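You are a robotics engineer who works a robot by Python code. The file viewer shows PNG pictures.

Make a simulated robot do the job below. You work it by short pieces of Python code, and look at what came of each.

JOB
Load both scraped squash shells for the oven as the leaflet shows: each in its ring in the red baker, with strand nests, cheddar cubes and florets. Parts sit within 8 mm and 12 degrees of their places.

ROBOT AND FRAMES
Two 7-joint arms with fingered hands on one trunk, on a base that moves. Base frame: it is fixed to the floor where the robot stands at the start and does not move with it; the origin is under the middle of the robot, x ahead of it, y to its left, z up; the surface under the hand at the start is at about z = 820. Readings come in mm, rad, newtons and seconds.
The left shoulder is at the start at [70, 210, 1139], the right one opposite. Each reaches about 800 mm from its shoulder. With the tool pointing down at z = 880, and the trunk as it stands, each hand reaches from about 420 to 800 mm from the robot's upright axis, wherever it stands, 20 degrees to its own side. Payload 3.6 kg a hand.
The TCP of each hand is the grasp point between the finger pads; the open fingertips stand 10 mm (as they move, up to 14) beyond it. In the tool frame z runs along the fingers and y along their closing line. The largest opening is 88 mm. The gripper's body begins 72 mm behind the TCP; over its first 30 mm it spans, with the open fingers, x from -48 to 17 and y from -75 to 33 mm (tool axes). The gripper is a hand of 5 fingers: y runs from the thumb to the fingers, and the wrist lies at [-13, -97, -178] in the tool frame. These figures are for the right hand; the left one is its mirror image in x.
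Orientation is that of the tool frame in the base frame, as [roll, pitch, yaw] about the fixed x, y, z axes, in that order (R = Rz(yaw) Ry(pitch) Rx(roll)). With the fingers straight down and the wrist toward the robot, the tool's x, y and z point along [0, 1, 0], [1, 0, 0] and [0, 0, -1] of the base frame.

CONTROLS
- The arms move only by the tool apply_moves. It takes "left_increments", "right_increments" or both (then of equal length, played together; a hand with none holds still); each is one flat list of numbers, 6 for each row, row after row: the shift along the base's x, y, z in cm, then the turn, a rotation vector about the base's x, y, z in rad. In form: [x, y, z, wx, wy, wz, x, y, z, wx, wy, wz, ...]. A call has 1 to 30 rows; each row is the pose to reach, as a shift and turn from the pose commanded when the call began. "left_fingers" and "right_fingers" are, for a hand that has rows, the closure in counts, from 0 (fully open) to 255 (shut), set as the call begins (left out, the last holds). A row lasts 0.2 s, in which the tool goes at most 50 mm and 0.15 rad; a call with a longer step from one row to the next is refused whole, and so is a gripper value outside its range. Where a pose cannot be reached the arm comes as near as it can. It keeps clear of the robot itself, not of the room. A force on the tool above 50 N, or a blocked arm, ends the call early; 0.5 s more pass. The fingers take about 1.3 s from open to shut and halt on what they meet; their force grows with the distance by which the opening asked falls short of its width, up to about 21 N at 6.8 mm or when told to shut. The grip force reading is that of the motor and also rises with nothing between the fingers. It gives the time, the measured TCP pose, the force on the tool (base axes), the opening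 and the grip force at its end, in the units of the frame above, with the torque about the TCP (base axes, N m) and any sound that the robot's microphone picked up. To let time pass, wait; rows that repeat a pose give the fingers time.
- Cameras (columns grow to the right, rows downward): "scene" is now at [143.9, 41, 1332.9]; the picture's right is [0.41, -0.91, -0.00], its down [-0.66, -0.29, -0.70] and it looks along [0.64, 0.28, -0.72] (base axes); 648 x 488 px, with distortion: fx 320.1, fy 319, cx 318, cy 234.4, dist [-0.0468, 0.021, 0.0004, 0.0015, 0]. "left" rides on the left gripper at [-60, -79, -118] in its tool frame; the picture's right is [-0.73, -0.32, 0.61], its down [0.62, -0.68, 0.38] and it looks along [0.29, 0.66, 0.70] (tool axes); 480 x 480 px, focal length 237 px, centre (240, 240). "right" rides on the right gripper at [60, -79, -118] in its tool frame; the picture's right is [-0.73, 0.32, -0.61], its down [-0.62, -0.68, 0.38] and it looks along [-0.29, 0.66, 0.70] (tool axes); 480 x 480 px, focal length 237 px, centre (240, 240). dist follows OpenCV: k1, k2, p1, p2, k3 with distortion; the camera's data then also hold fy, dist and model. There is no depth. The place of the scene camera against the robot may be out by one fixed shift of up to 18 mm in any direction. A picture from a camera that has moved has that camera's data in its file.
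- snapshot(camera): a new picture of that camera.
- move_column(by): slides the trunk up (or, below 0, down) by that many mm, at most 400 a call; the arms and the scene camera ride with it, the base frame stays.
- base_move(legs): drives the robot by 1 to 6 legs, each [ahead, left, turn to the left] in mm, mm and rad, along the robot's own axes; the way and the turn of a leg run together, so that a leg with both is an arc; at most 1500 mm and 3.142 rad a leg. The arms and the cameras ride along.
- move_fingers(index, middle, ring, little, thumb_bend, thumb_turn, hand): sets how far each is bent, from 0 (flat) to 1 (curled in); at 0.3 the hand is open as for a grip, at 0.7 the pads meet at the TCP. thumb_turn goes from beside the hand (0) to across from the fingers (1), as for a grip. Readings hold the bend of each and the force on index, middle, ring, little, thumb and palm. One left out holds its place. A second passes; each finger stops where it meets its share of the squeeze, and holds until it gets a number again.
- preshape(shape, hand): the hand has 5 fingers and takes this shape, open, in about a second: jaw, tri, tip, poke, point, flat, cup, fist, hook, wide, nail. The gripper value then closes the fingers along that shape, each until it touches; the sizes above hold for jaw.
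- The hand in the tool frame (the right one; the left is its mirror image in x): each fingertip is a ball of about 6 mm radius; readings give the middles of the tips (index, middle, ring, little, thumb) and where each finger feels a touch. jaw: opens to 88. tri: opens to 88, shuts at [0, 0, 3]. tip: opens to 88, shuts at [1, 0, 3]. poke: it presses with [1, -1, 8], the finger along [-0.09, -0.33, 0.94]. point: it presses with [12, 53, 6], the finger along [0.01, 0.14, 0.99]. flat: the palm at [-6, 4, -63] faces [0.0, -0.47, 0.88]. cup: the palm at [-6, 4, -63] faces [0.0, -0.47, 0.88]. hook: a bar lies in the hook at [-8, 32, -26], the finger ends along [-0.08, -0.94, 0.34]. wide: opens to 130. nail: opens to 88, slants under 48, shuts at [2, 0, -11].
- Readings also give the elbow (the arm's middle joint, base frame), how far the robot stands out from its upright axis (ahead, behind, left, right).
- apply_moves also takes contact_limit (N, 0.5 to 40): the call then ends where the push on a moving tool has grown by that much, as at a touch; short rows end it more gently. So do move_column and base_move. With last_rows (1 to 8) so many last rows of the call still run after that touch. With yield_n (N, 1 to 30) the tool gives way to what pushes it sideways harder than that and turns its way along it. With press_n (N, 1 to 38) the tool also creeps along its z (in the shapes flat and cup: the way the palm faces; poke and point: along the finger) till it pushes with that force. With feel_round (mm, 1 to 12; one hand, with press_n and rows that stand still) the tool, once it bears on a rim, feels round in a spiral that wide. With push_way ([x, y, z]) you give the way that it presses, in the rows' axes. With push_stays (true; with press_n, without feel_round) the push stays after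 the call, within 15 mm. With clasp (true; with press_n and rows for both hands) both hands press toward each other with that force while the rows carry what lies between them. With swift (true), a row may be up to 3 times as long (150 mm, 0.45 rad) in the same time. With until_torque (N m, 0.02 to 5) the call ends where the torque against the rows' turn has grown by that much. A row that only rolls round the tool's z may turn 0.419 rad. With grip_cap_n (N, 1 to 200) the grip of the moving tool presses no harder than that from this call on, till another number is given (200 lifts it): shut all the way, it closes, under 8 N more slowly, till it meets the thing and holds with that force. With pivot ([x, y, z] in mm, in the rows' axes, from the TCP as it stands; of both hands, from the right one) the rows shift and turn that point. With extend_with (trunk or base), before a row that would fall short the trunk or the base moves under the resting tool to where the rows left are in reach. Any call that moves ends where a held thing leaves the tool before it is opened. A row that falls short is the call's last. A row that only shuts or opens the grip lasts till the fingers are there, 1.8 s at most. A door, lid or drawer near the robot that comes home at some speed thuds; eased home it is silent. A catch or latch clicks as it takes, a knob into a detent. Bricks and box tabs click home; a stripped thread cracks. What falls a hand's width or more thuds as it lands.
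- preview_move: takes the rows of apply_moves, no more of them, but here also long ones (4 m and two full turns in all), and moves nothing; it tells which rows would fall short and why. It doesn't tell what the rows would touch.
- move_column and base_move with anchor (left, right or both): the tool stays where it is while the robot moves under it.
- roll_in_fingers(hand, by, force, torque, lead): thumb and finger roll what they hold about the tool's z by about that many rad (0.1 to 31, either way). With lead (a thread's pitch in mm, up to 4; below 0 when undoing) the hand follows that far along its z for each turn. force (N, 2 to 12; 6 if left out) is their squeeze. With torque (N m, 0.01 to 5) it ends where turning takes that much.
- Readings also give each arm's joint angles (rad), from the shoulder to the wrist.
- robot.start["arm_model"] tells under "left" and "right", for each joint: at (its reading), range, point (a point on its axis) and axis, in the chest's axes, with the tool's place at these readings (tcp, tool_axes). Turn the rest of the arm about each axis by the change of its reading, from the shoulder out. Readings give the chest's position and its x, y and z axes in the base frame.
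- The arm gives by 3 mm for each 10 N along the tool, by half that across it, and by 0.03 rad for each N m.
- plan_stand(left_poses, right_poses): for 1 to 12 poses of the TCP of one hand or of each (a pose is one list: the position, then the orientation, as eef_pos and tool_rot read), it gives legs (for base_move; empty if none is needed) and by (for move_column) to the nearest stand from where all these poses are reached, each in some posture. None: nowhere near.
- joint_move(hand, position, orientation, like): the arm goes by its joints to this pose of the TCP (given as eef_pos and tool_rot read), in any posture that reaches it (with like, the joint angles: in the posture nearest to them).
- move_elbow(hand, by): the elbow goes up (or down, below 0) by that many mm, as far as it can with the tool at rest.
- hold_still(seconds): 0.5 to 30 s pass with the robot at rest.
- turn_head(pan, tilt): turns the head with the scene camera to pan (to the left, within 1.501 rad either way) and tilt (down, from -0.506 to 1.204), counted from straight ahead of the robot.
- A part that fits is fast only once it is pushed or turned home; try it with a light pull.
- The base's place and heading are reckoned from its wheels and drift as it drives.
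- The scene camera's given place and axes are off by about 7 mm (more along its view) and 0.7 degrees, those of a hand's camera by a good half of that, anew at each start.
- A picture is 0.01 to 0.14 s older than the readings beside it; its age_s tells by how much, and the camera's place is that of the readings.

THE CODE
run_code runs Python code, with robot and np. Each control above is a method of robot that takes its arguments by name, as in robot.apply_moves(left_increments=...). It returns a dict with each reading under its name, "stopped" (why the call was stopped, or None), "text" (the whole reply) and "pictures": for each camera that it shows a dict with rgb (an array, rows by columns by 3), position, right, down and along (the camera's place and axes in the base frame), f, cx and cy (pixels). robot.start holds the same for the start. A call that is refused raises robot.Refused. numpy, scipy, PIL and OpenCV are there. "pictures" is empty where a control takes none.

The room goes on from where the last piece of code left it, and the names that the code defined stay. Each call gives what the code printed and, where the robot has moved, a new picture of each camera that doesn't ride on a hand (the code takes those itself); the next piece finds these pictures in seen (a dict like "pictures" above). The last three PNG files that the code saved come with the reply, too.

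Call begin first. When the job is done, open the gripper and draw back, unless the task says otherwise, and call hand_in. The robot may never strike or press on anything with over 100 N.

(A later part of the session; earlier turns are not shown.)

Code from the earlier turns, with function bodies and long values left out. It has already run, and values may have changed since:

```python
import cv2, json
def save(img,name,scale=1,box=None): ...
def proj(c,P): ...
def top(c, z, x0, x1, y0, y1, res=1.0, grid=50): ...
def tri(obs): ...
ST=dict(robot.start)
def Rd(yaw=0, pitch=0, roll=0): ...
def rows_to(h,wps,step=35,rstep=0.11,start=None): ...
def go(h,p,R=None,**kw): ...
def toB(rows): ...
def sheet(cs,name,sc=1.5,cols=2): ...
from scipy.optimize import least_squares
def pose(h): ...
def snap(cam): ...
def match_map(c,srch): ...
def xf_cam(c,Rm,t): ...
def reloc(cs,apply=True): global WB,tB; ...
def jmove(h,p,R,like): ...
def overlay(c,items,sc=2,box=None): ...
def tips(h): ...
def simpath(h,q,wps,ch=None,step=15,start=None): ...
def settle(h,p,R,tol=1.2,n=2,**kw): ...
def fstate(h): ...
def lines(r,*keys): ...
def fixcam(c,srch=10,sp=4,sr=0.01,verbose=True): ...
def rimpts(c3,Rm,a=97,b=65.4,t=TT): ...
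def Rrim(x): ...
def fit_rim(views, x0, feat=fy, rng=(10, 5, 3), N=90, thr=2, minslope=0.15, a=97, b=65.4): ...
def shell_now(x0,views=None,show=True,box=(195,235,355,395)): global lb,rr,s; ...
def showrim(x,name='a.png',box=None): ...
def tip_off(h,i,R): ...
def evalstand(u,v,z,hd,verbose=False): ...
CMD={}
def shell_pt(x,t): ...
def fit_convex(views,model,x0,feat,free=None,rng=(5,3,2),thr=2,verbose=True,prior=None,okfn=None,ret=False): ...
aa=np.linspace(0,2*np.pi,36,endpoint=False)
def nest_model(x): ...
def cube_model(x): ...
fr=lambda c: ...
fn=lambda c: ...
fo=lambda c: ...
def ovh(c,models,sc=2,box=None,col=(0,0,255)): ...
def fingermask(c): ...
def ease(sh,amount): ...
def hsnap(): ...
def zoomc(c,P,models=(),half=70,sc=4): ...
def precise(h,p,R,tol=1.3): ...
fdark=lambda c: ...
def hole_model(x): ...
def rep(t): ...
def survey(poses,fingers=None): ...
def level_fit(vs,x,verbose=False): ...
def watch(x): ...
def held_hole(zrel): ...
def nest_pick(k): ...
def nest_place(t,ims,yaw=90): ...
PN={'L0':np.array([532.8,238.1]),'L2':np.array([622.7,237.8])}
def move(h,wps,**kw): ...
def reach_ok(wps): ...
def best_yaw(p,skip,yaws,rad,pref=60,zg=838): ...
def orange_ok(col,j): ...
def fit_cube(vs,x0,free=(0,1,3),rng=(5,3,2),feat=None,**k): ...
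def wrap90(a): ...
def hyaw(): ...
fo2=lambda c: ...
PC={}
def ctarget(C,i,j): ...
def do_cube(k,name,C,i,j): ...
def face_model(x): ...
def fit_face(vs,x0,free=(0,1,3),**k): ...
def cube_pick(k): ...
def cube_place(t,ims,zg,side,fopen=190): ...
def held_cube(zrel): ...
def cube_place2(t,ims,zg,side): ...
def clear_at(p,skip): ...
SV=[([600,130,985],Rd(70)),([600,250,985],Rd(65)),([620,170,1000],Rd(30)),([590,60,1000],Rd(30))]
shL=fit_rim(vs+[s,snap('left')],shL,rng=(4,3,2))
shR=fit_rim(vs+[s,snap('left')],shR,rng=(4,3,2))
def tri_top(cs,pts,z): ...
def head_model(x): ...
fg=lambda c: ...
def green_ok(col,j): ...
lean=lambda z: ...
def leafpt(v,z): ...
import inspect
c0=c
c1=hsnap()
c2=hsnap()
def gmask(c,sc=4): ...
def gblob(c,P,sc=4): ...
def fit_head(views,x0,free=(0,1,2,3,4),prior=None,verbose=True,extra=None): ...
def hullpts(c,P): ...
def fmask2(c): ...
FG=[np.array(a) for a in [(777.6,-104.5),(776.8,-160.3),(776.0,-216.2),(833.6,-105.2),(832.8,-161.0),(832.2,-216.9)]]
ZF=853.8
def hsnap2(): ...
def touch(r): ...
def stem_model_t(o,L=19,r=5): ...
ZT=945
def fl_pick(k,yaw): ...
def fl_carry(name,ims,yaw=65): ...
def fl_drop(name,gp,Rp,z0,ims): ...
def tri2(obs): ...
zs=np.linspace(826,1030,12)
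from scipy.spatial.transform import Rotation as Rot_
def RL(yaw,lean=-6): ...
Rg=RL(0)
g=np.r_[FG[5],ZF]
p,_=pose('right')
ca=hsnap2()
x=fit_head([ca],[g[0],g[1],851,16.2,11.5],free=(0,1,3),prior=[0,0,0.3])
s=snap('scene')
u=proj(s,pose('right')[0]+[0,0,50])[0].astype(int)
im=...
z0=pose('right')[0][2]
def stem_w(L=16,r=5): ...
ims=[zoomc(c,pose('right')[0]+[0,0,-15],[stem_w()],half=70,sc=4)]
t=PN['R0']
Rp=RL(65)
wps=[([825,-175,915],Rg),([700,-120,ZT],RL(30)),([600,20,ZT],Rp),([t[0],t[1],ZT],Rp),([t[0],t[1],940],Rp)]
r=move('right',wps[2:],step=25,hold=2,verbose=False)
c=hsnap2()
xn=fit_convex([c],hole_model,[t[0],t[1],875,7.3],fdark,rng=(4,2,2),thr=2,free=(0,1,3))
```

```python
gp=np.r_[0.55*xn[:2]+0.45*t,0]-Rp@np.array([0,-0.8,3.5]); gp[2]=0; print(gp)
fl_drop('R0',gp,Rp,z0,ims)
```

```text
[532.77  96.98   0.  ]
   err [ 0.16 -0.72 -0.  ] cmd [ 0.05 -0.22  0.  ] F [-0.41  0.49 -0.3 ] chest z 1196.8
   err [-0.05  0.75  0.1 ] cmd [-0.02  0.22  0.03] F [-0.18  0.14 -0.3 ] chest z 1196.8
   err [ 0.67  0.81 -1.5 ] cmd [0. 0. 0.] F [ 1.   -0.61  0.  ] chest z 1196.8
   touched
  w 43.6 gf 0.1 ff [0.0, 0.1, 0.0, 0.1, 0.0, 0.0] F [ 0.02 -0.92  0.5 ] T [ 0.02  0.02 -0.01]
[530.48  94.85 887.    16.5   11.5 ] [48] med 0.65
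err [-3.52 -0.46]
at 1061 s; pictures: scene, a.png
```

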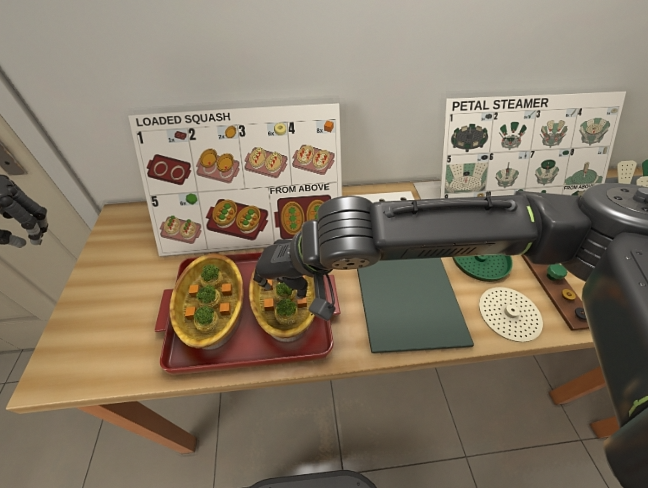

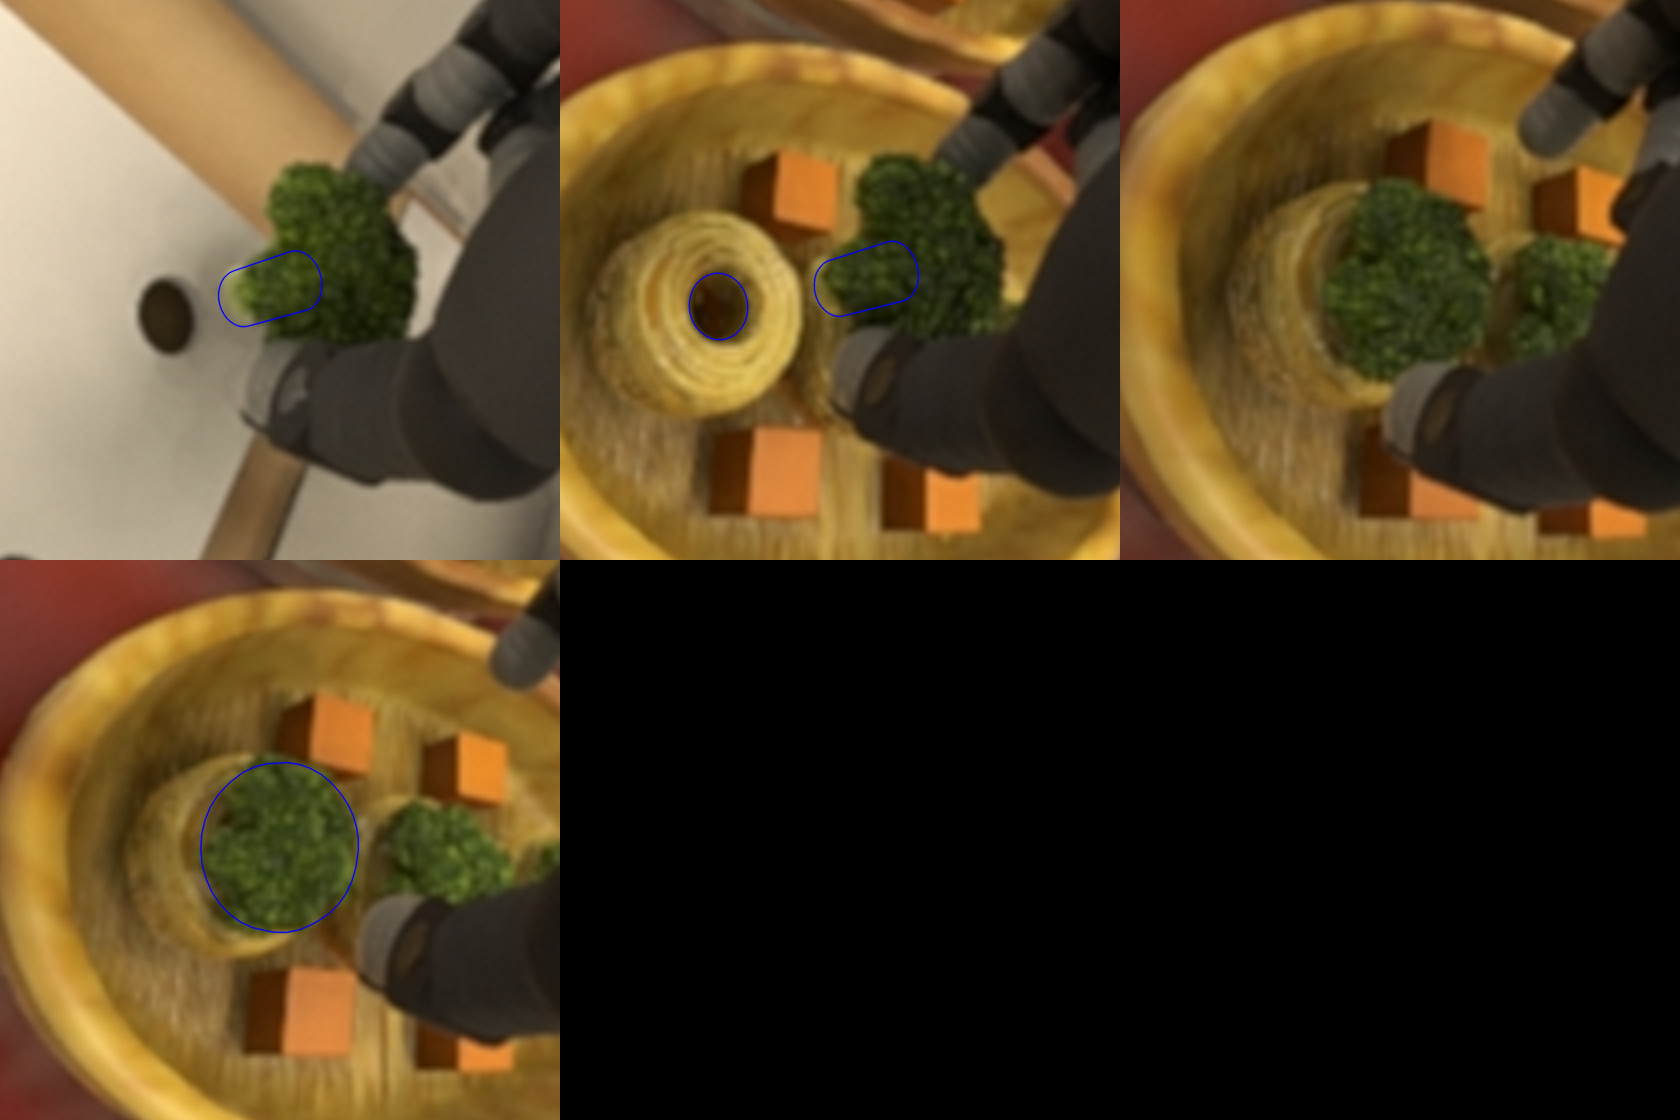

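```python
print(SV)
poses=[([570,120,975],Rd(65)),([620,130,975],Rd(40)),([650,90,975],Rd(10)),([590,40,985],Rd(10)),([650,230,980],Rd(20)),([590,200,985],Rd(20)),([610,280,975],Rd(60)),([560,300,975],Rd(85))]
p,_=pose('right'); go('right',[p[0],p[1],970],Rd(65),step=15,verbose=False)
VS=[]
for P_,R_ in poses:
    if not reach_ok([(P_,R_)]): print('skip',P_); continue
    go('right',P_,R_,step=25,hold=3,verbose=False); c=hsnap(); fixcam(c,sp=1,sr=0.002); VS.append(c); print(ST['right_joint angles'])
sheet(VS,'a.png',sc=1.0,cols=4)
```

```text
[([600, 130, 985], array([[-0.94,  0.34,  0.  ],
       [ 0.34,  0.94,  0.  ],
       [ 0.  ,  0.  , -1.  ]])), ([600, 250, 985], array([[-0.91,  0.42,  0.  ],
       [ 0.42,  0.91,  0.  ],
       [ 0.  ,  0.  , -1.  ]])), ([620, 170, 1000], array([[-0.5 ,  0.87,  0.  ],
       [ 0.87,  0.5 ,  0.  ],
       [ 0.  ,  0.  , -1.  ]])), ([590, 60, 1000], array([[-0.5 ,  0.87,  0.  ],
       [ 0.87,  0.5 ,  0.  ],
       [ 0.  ,  0.  , -1.  ]]))]
fixcam right 13 [ 1.19  0.51 -1.  ] [-0.08  0.05  0.05]
[1.436, 0.557, -1.55, 1.946, 1.271, -0.939, 0.29]
fixcam right 44 [-0.16 -0.03  0.74] [ 0.01 -0.05  0.18]
[1.426, 0.449, -1.532, 1.836, 1.004, -1.084, 0.775]
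fixcam right 48 [ 1.13 -0.34 -0.13] [0.02 0.04 0.14]
[1.539, 0.433, -1.658, 1.82, 0.892, -1.272, 1.319]
fixcam right 43 [0.99 0.6  1.06] [ 0.01 -0.02  0.14]
[1.735, 0.618, -1.854, 2.143, 0.915, -1.23, 1.501]
fixcam right 41 [ 0.63 -0.31 -0.51] [-0.08  0.01  0.27]
[1.653, 0.023, -1.785, 1.478, 1.04, -1.103, 1.279]
fixcam right 38 [ 0.65 -0.73 -0.12] [-0.05 -0.04  0.16]
[1.691, 0.145, -1.794, 1.808, 0.972, -1.206, 1.47]
fixcam right 10 [0.22 0.09 0.08] [-0.05 -0.    0.04]
[1.595, 0.002, -1.733, 1.41, 1.344, -0.817, 0.464]
fixcam right 12 [ 0.27  0.58 -0.18] [-0.06 -0.01  0.07]
[1.518, -0.016, -1.642, 1.415, 1.58, -0.845, -0.096]
at 1075 s; pictures: scene, a.png
```

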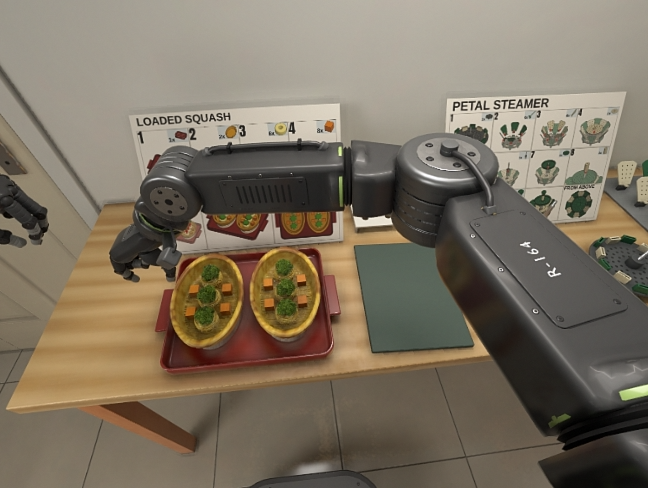

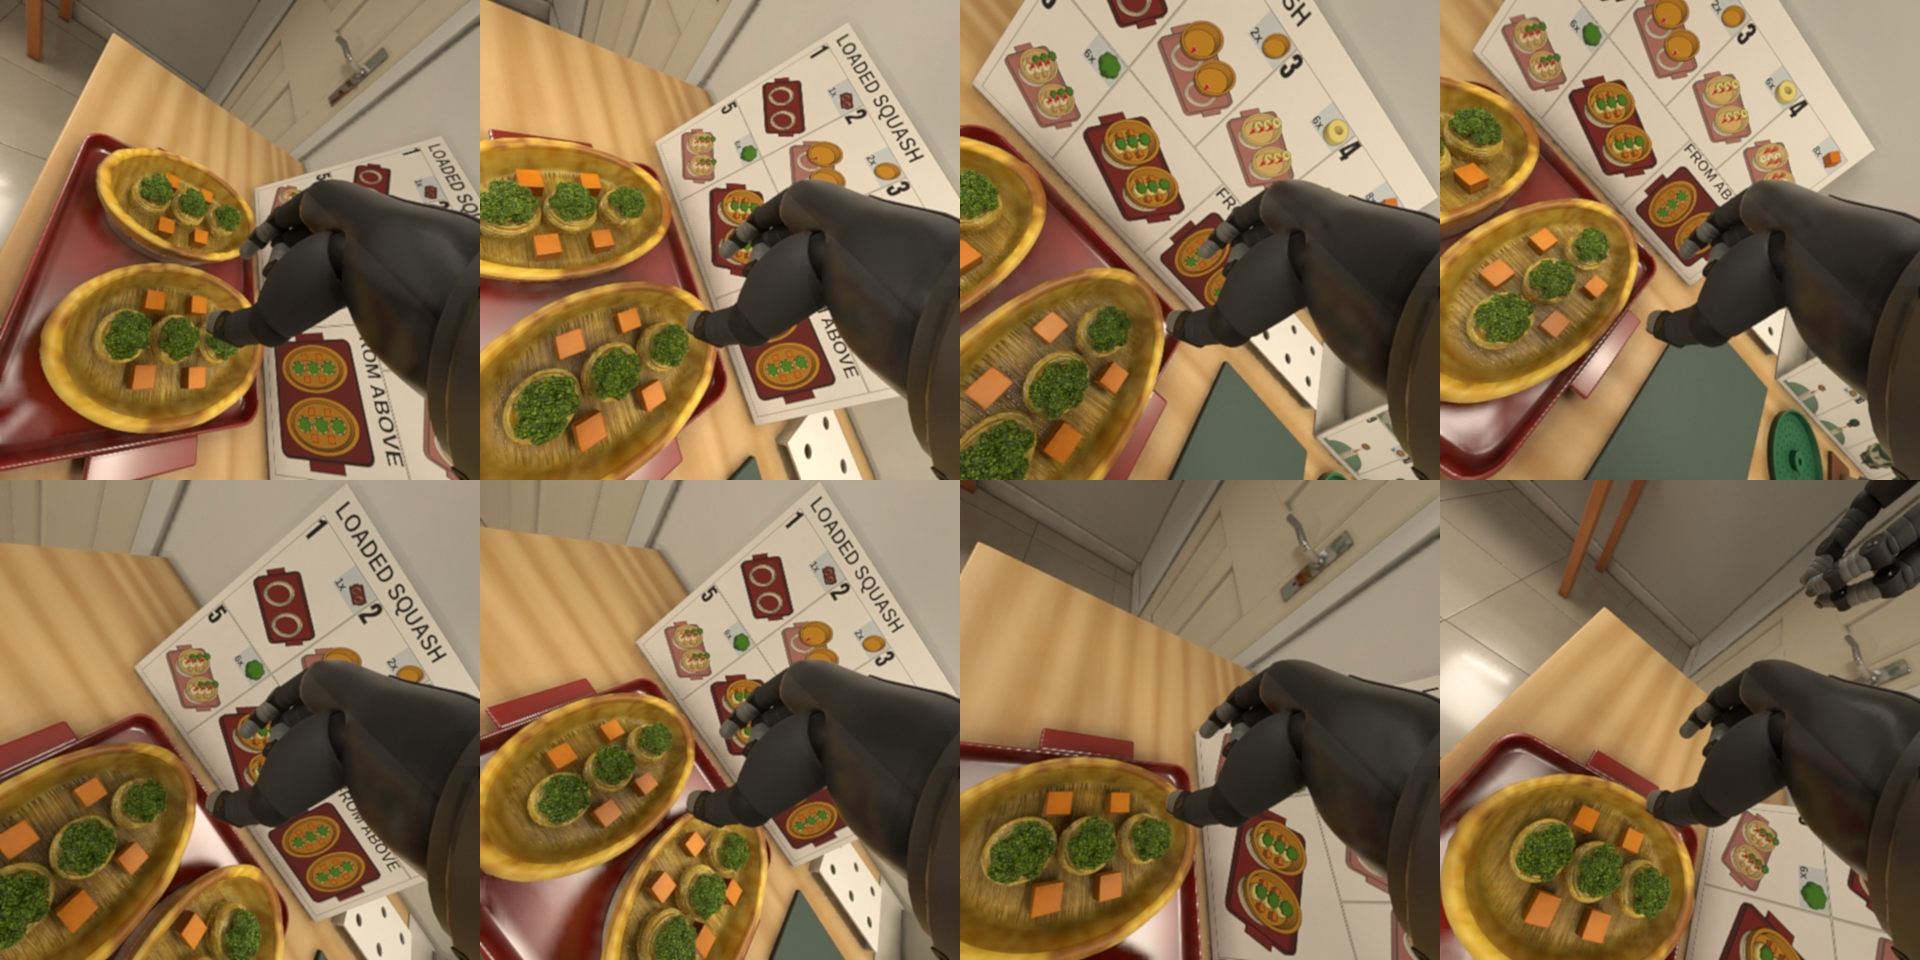

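```python
r=go('right',[570,120,1000],Rd(50),step=25,hold=1,verbose=False)
print('shL',shL,'shR',shR)
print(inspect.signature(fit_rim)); print(PC)
sL=fit_rim([VS[i] for i in (0,1,4,5,6,7)],np.array(shL,float).copy()); sR=fit_rim([VS[i] for i in (0,1,2,3,5)],np.array(shR,float).copy())
print('L',sL,'R',sR)
vis={'L':(0,1,4,5,6,7),'R':(0,1,2,3)}
def inside(c,P,m=30):
    u=proj(c,P)[0]; return m<u[0]<480-m and m<u[1]<480-m and c['mask'][int(u[1]),int(u[0])]==0
FF={}
for nm in ['L0','L1','L2','R0','R1','R2']:
    t=PN[nm]; s_=sL if nm[0]=='L' else sR
    vs=[VS[i] for i in vis[nm[0]] if inside(VS[i],[t[0],t[1],887],40)]
    x=fit_head(vs,[t[0],t[1],887.5,16.3,11.5],prior=[0,0,0.3,0.2,0.5]); FF[nm]=x
    tgt=np.array([s_[0]+45*(int(nm[1])-1),s_[1]]); print('   ',nm,'vs shell place',x[:2]-tgt,' vs nest',x[:2]-t)
```

```text
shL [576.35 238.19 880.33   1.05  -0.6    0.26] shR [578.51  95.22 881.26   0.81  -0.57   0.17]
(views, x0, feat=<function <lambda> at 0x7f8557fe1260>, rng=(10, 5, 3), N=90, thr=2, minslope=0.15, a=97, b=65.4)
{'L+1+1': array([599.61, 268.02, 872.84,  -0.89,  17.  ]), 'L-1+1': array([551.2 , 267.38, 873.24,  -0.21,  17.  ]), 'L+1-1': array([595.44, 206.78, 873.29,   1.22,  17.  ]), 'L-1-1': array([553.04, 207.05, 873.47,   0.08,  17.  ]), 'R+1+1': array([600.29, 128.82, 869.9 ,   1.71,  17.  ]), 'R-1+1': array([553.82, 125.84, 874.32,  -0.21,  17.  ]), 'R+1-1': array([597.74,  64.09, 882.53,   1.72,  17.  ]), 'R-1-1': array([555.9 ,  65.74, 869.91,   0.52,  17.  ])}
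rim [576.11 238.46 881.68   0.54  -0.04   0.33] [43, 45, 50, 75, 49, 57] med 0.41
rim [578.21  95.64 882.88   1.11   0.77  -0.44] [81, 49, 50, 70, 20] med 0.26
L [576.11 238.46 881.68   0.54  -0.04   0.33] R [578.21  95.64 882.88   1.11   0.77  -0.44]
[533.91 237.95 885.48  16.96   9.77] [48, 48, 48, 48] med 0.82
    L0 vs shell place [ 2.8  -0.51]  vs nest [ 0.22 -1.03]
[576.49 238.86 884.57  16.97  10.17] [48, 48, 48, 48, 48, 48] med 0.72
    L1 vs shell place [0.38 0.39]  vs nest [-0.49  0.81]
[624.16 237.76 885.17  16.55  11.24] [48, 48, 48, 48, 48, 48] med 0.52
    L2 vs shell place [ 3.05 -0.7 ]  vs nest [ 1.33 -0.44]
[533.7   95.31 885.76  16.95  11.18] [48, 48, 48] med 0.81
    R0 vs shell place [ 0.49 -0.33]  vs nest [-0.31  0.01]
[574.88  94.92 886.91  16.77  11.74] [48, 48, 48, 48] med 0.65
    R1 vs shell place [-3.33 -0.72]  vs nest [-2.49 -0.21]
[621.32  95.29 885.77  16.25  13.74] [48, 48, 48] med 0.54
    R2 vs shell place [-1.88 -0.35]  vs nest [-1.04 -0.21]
at 1077 s; pictures: scene
```

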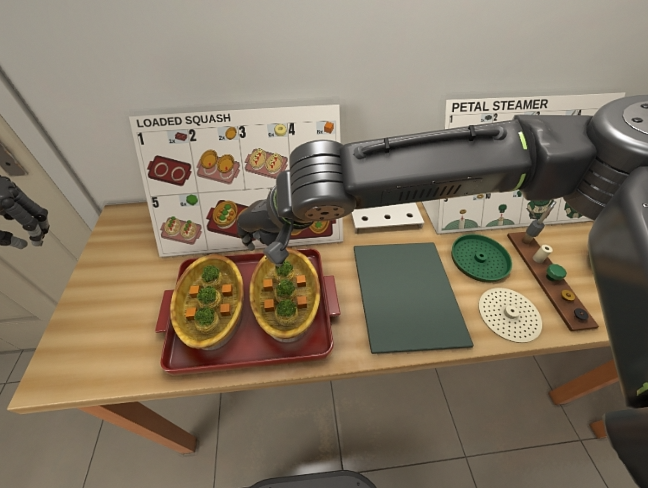

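```python
for k,x0 in PC.items():
    s_=sL if k[0]=='L' else sR; a,b=int(k[1:3]),int(k[3:5]); tgt=np.array([s_[0]+22.5*a,s_[1]+30*b])
    vs=[VS[i] for i in ((4,5,6,7) if k[0]=='L' else (0,1,2,3)) if inside(VS[i],[x0[0],x0[1],871],30)]
    import io,contextlib
    with contextlib.redirect_stdout(io.StringIO()): x=fit_face(vs,[x0[0],x0[1],871,0,17])
    print(k,len(vs),'err',x[:2]-tgt,'z %.1f yaw %.1f'%(x[2],x[3]))
def topmark(c,s_,z):
    res=0.25; u0,u1,v0,v1=s_[0]-105,s_[0]+105.01,s_[1]-75,s_[1]+75.01
    im=top(c,z,u0,u1,v0,v1,res,grid=0)[:840,:600].copy()
    px=lambda u,v:(int((v1-v)/res),int((u1-u)/res))
    if z>880:
        for a in (-1,0,1): cv2.circle(im,px(s_[0]+45*a,s_[1]),int(17/res),(255,255,255),1,cv2.LINE_AA)
    else:
        for a in (-1,1):
            for b in (-1,1): cv2.rectangle(im,px(s_[0]+22.5*a+8.5,s_[1]+30*b+8.5),px(s_[0]+22.5*a-8.5,s_[1]+30*b-8.5),(255,255,255),1)
        for a in (-1,0,1): cv2.circle(im,px(s_[0]+45*a,s_[1]),int(20/res),(0,255,255),1,cv2.LINE_AA)
    return im
sheet([topmark(VS[6],sL,872),topmark(VS[1],sR,872)],'a.png')
sheet([topmark(VS[6],sL,886),topmark(VS[1],sR,886)],'b.png')
```

```text
L+1+1 4 err [1.34 0.35] z 871.0 yaw 1.3
L-1+1 3 err [-1.68  0.6 ] z 871.0 yaw 1.0
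L+1-1 4 err [-3.33 -1.37] z 871.0 yaw 2.5
L-1-1 4 err [ 0.3  -0.77] z 871.0 yaw 1.1
R+1+1 4 err [-1.27  3.  ] z 871.0 yaw -1.4
R-1+1 4 err [-2.02  1.38] z 871.0 yaw 0.3
R+1-1 4 err [-3.94 -1.55] z 871.0 yaw -5.5
R-1-1 4 err [-1.42  0.36] z 871.0 yaw 0.6
at 1077 s; pictures: a.png, b.png
```

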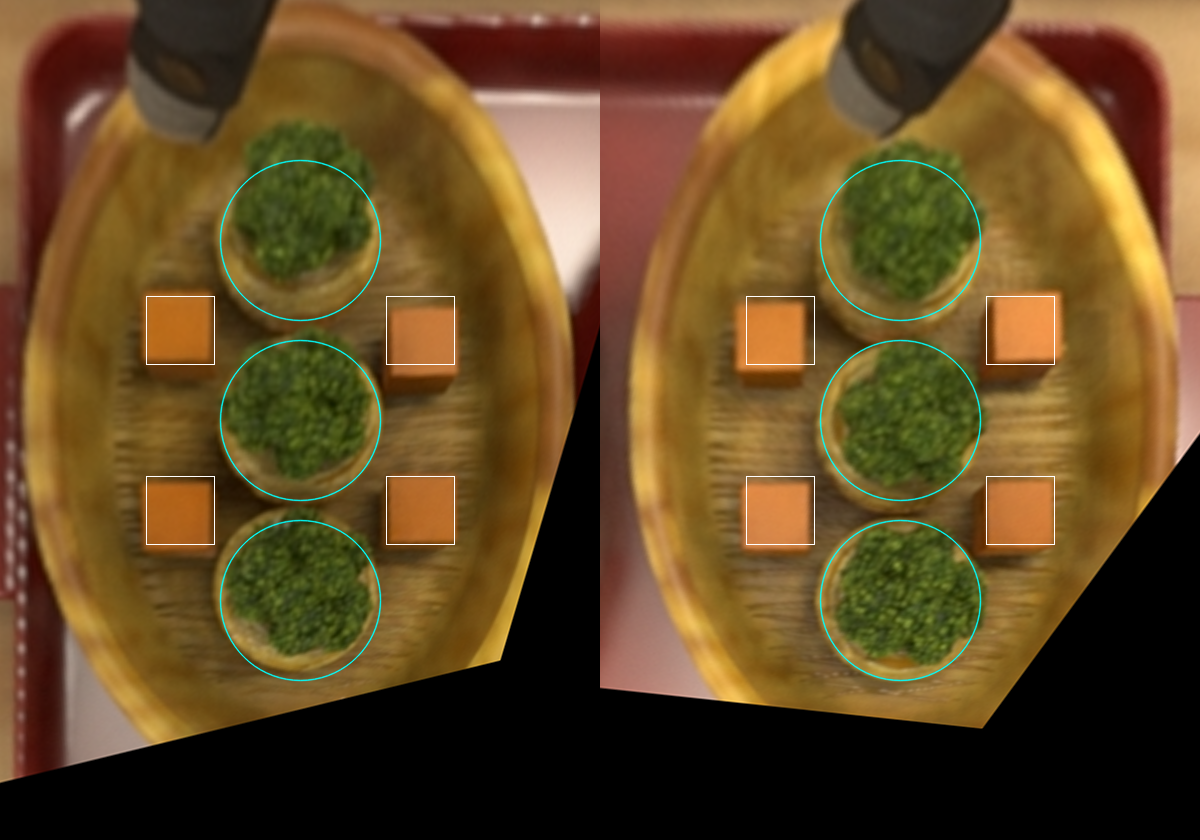

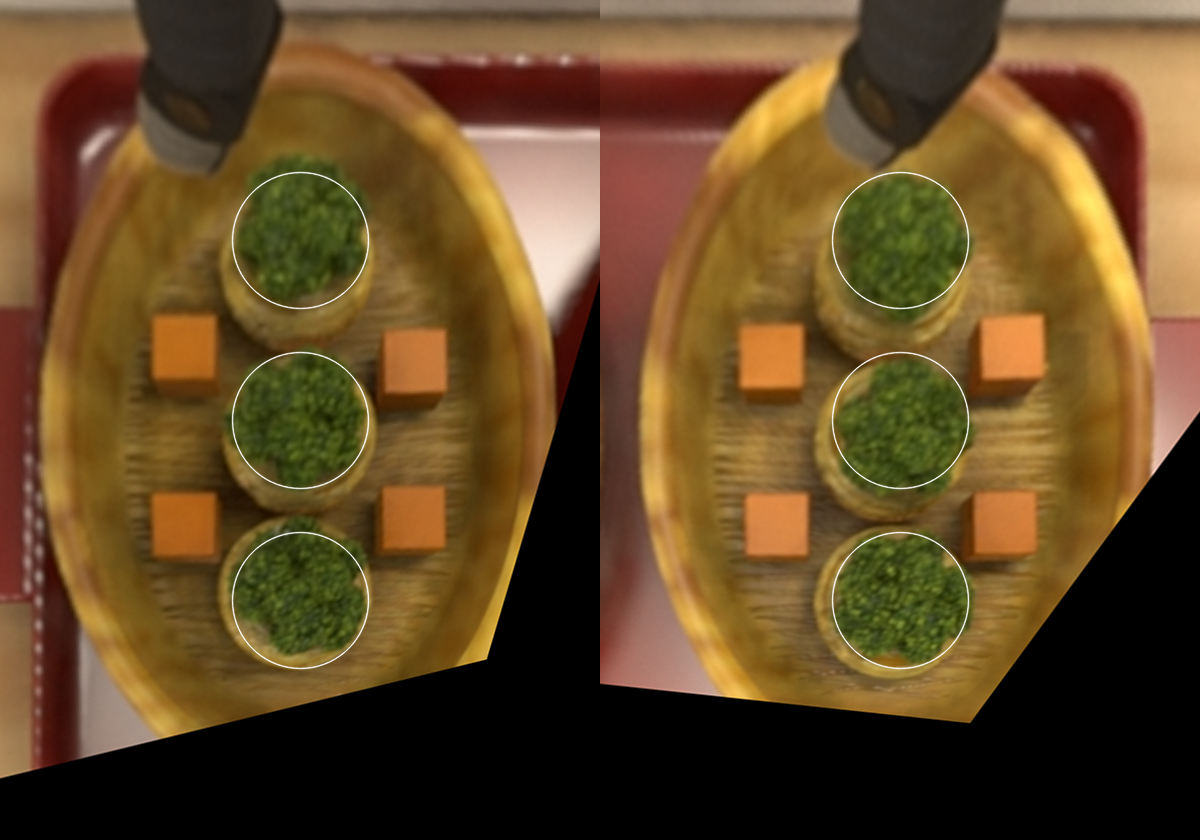

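```python
wps=[([520,-60,1020],Rd(30)),([470,-220,1030],Rd(15))]
assert reach_ok(wps)
r=move('right',wps,step=25,fingers=0,hold=4,verbose=False); fstate('right')
pl,Rl=pose('left'); print(pl)
tl=[pl[0]-70,pl[1]+10,pl[2]]
rows=toB(rows_to('left',[(tl,Rl)],step=25,rstep=0.1)); pv=robot.preview_move(left_increments=rows.ravel().tolist())['text']; print(pv[:200])
CMD.pop('left',None)
r=go('left',tl if 'every row is in reach' in pv else None,None,step=20,fingers=0,hold=6,verbose=False); fstate('left')
s=snap('scene')
st=robot.start['pictures']['scene']
sheet([cv2.resize(np.asarray(st['rgb']).astype(np.uint8),None,fx=1.5,fy=1.5,interpolation=cv2.INTER_CUBIC),cv2.resize(np.asarray(s['rgb']).astype(np.uint8),None,fx=1.5,fy=1.5,interpolation=cv2.INTER_CUBIC)],'a.png')
print(pose('right')[0],pose('left')[0])
```

```text
w 81.7 gf 0.1 ff [0.1, 0.0, 0.0, 0.0, 0.0, 0.1] F [-0.59  0.63 -0.2 ] T [0.03 0.   0.  ]
[ 574.92  434.79 1070.7 ]
every row is in reach
left fingertips at the last pose, as now bent (base frame): [[408.0, 521.0, 1068.0], [421.0, 528.0, 1067.0], [423.0, 553.0, 1115.0], [430.0, 558.0, 1121.0], [405.0, 543.0, 1066.0
  w 79.8 gf 0.1 ff [0.0, 0.0, 0.0, 0.0, 0.0, 0.0] F [-0.2   0.55 -0.8 ] T [0.03 0.05 0.05]
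[ 471.78 -220.81 1029.5 ] [ 505.8  444.1 1070.1]
at 1085 s; pictures: scene, a.png
```

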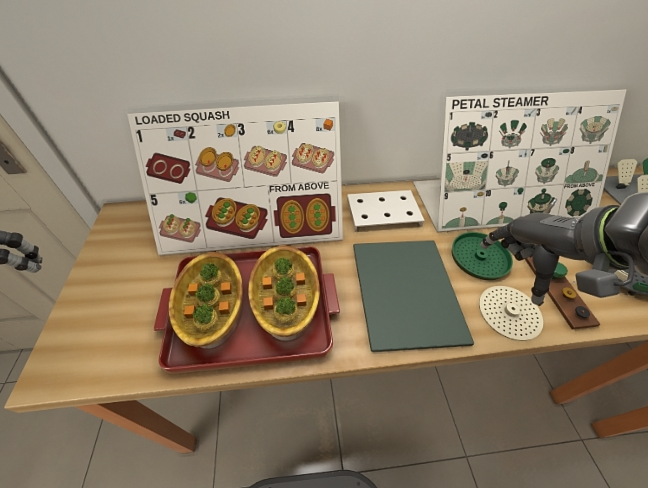

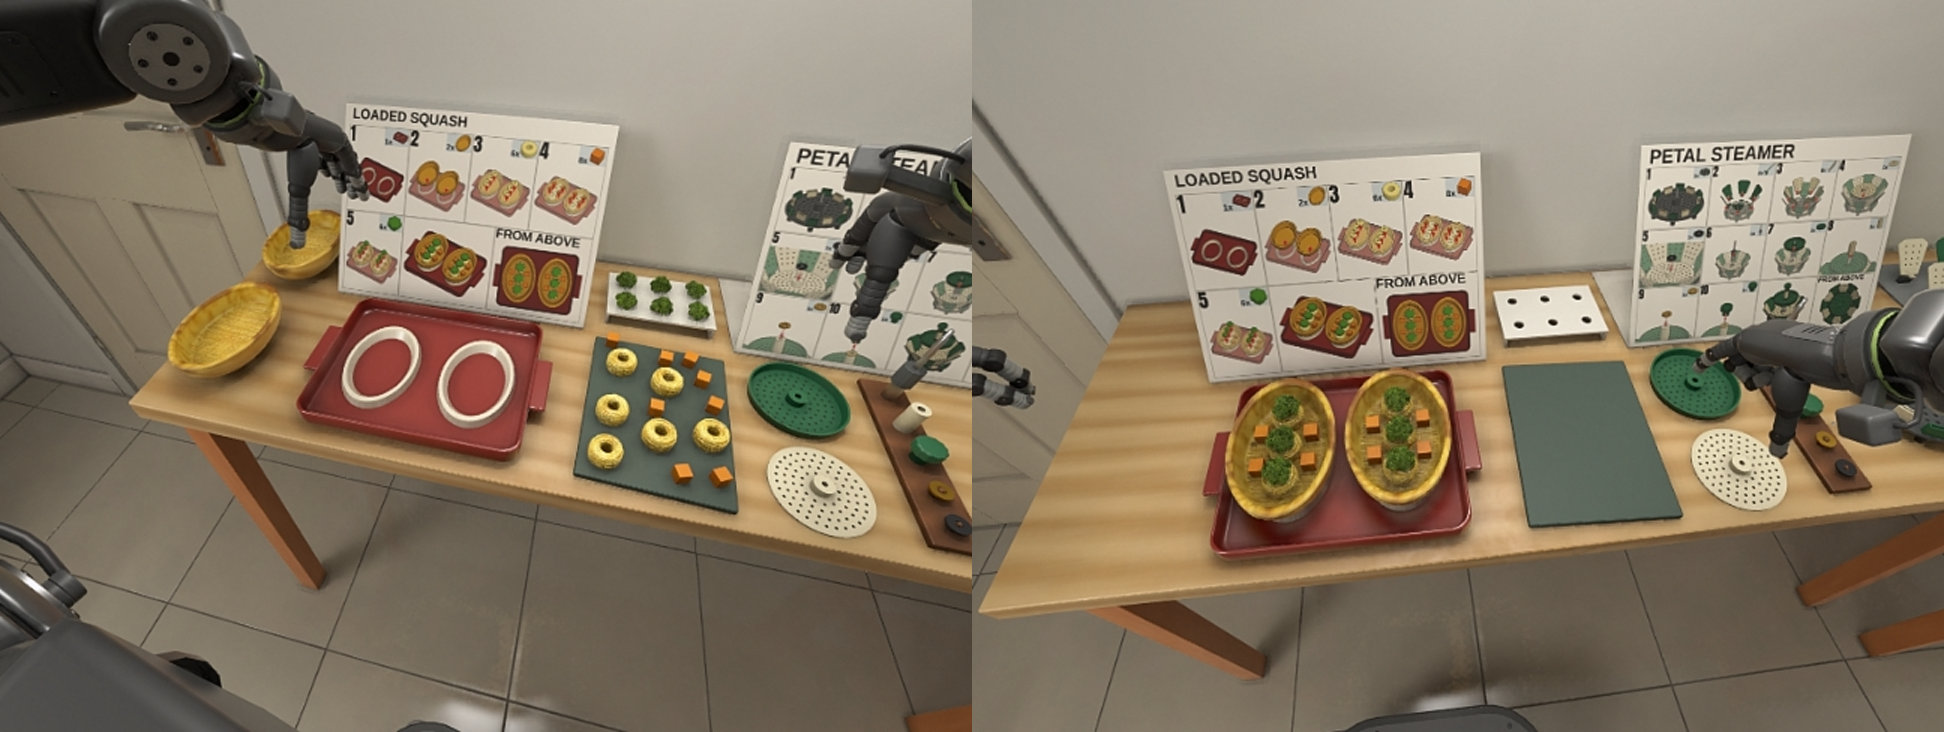

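```python
a=np.asarray(snap('scene')['rgb']).astype(float); r=robot.hold_still(seconds=5); b=np.asarray(snap('scene')['rgb']).astype(float)
d=np.abs(cv2.GaussianBlur(a,(0,0),1.5)-cv2.GaussianBlur(b,(0,0),1.5))[240:380,150:345]; print(d.mean(),d.max())
save(cv2.resize(b[180:385,140:350].astype(np.uint8),None,fx=4.5,fy=4.5,interpolation=cv2.INTER_CUBIC),'a.png')
```

```text
0.2758505650945427 2.9815950627451357
at 1093 s; pictures: scene, a.png
```

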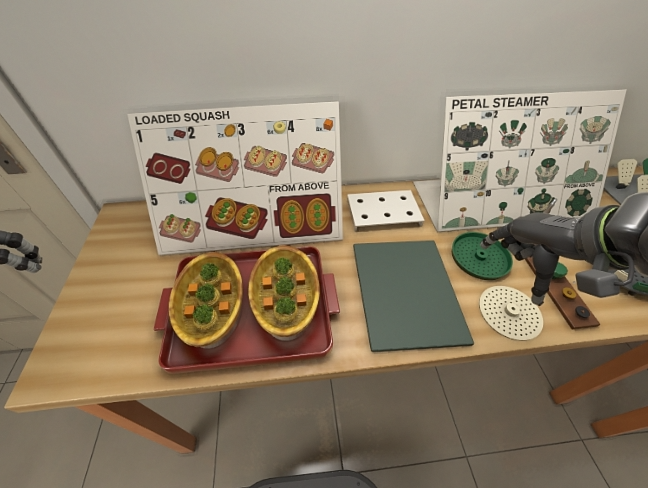

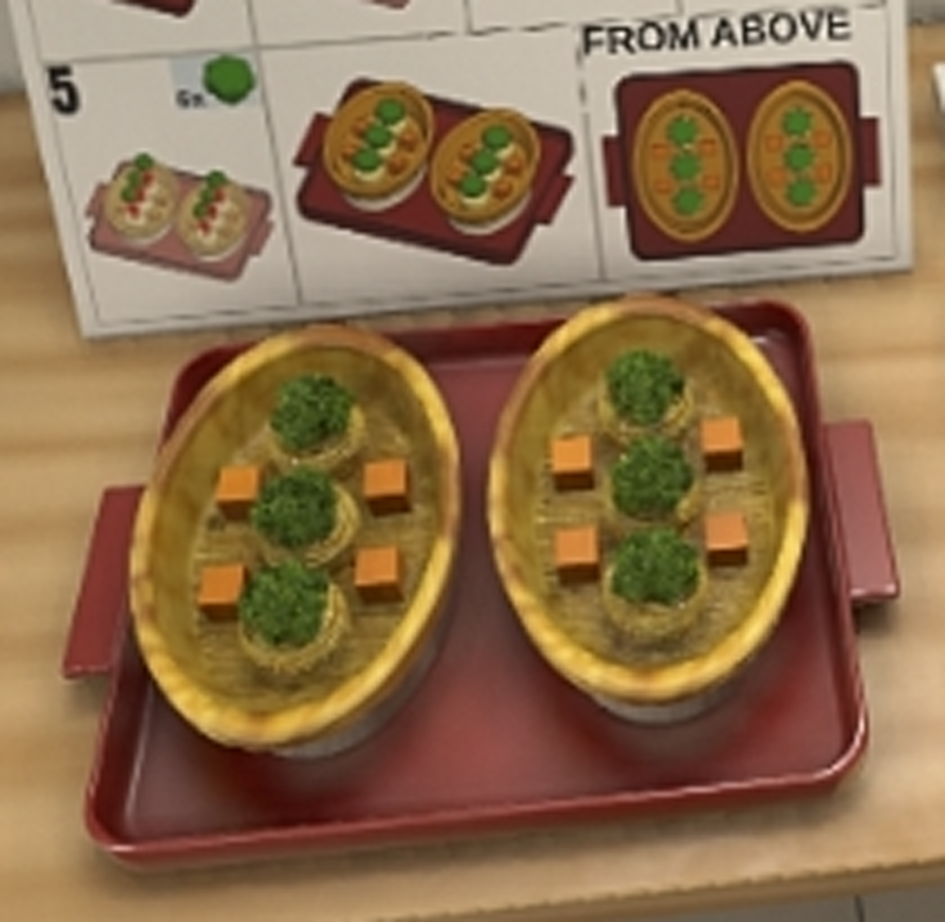

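Request:
hand_in()

```text
Handed in.
```

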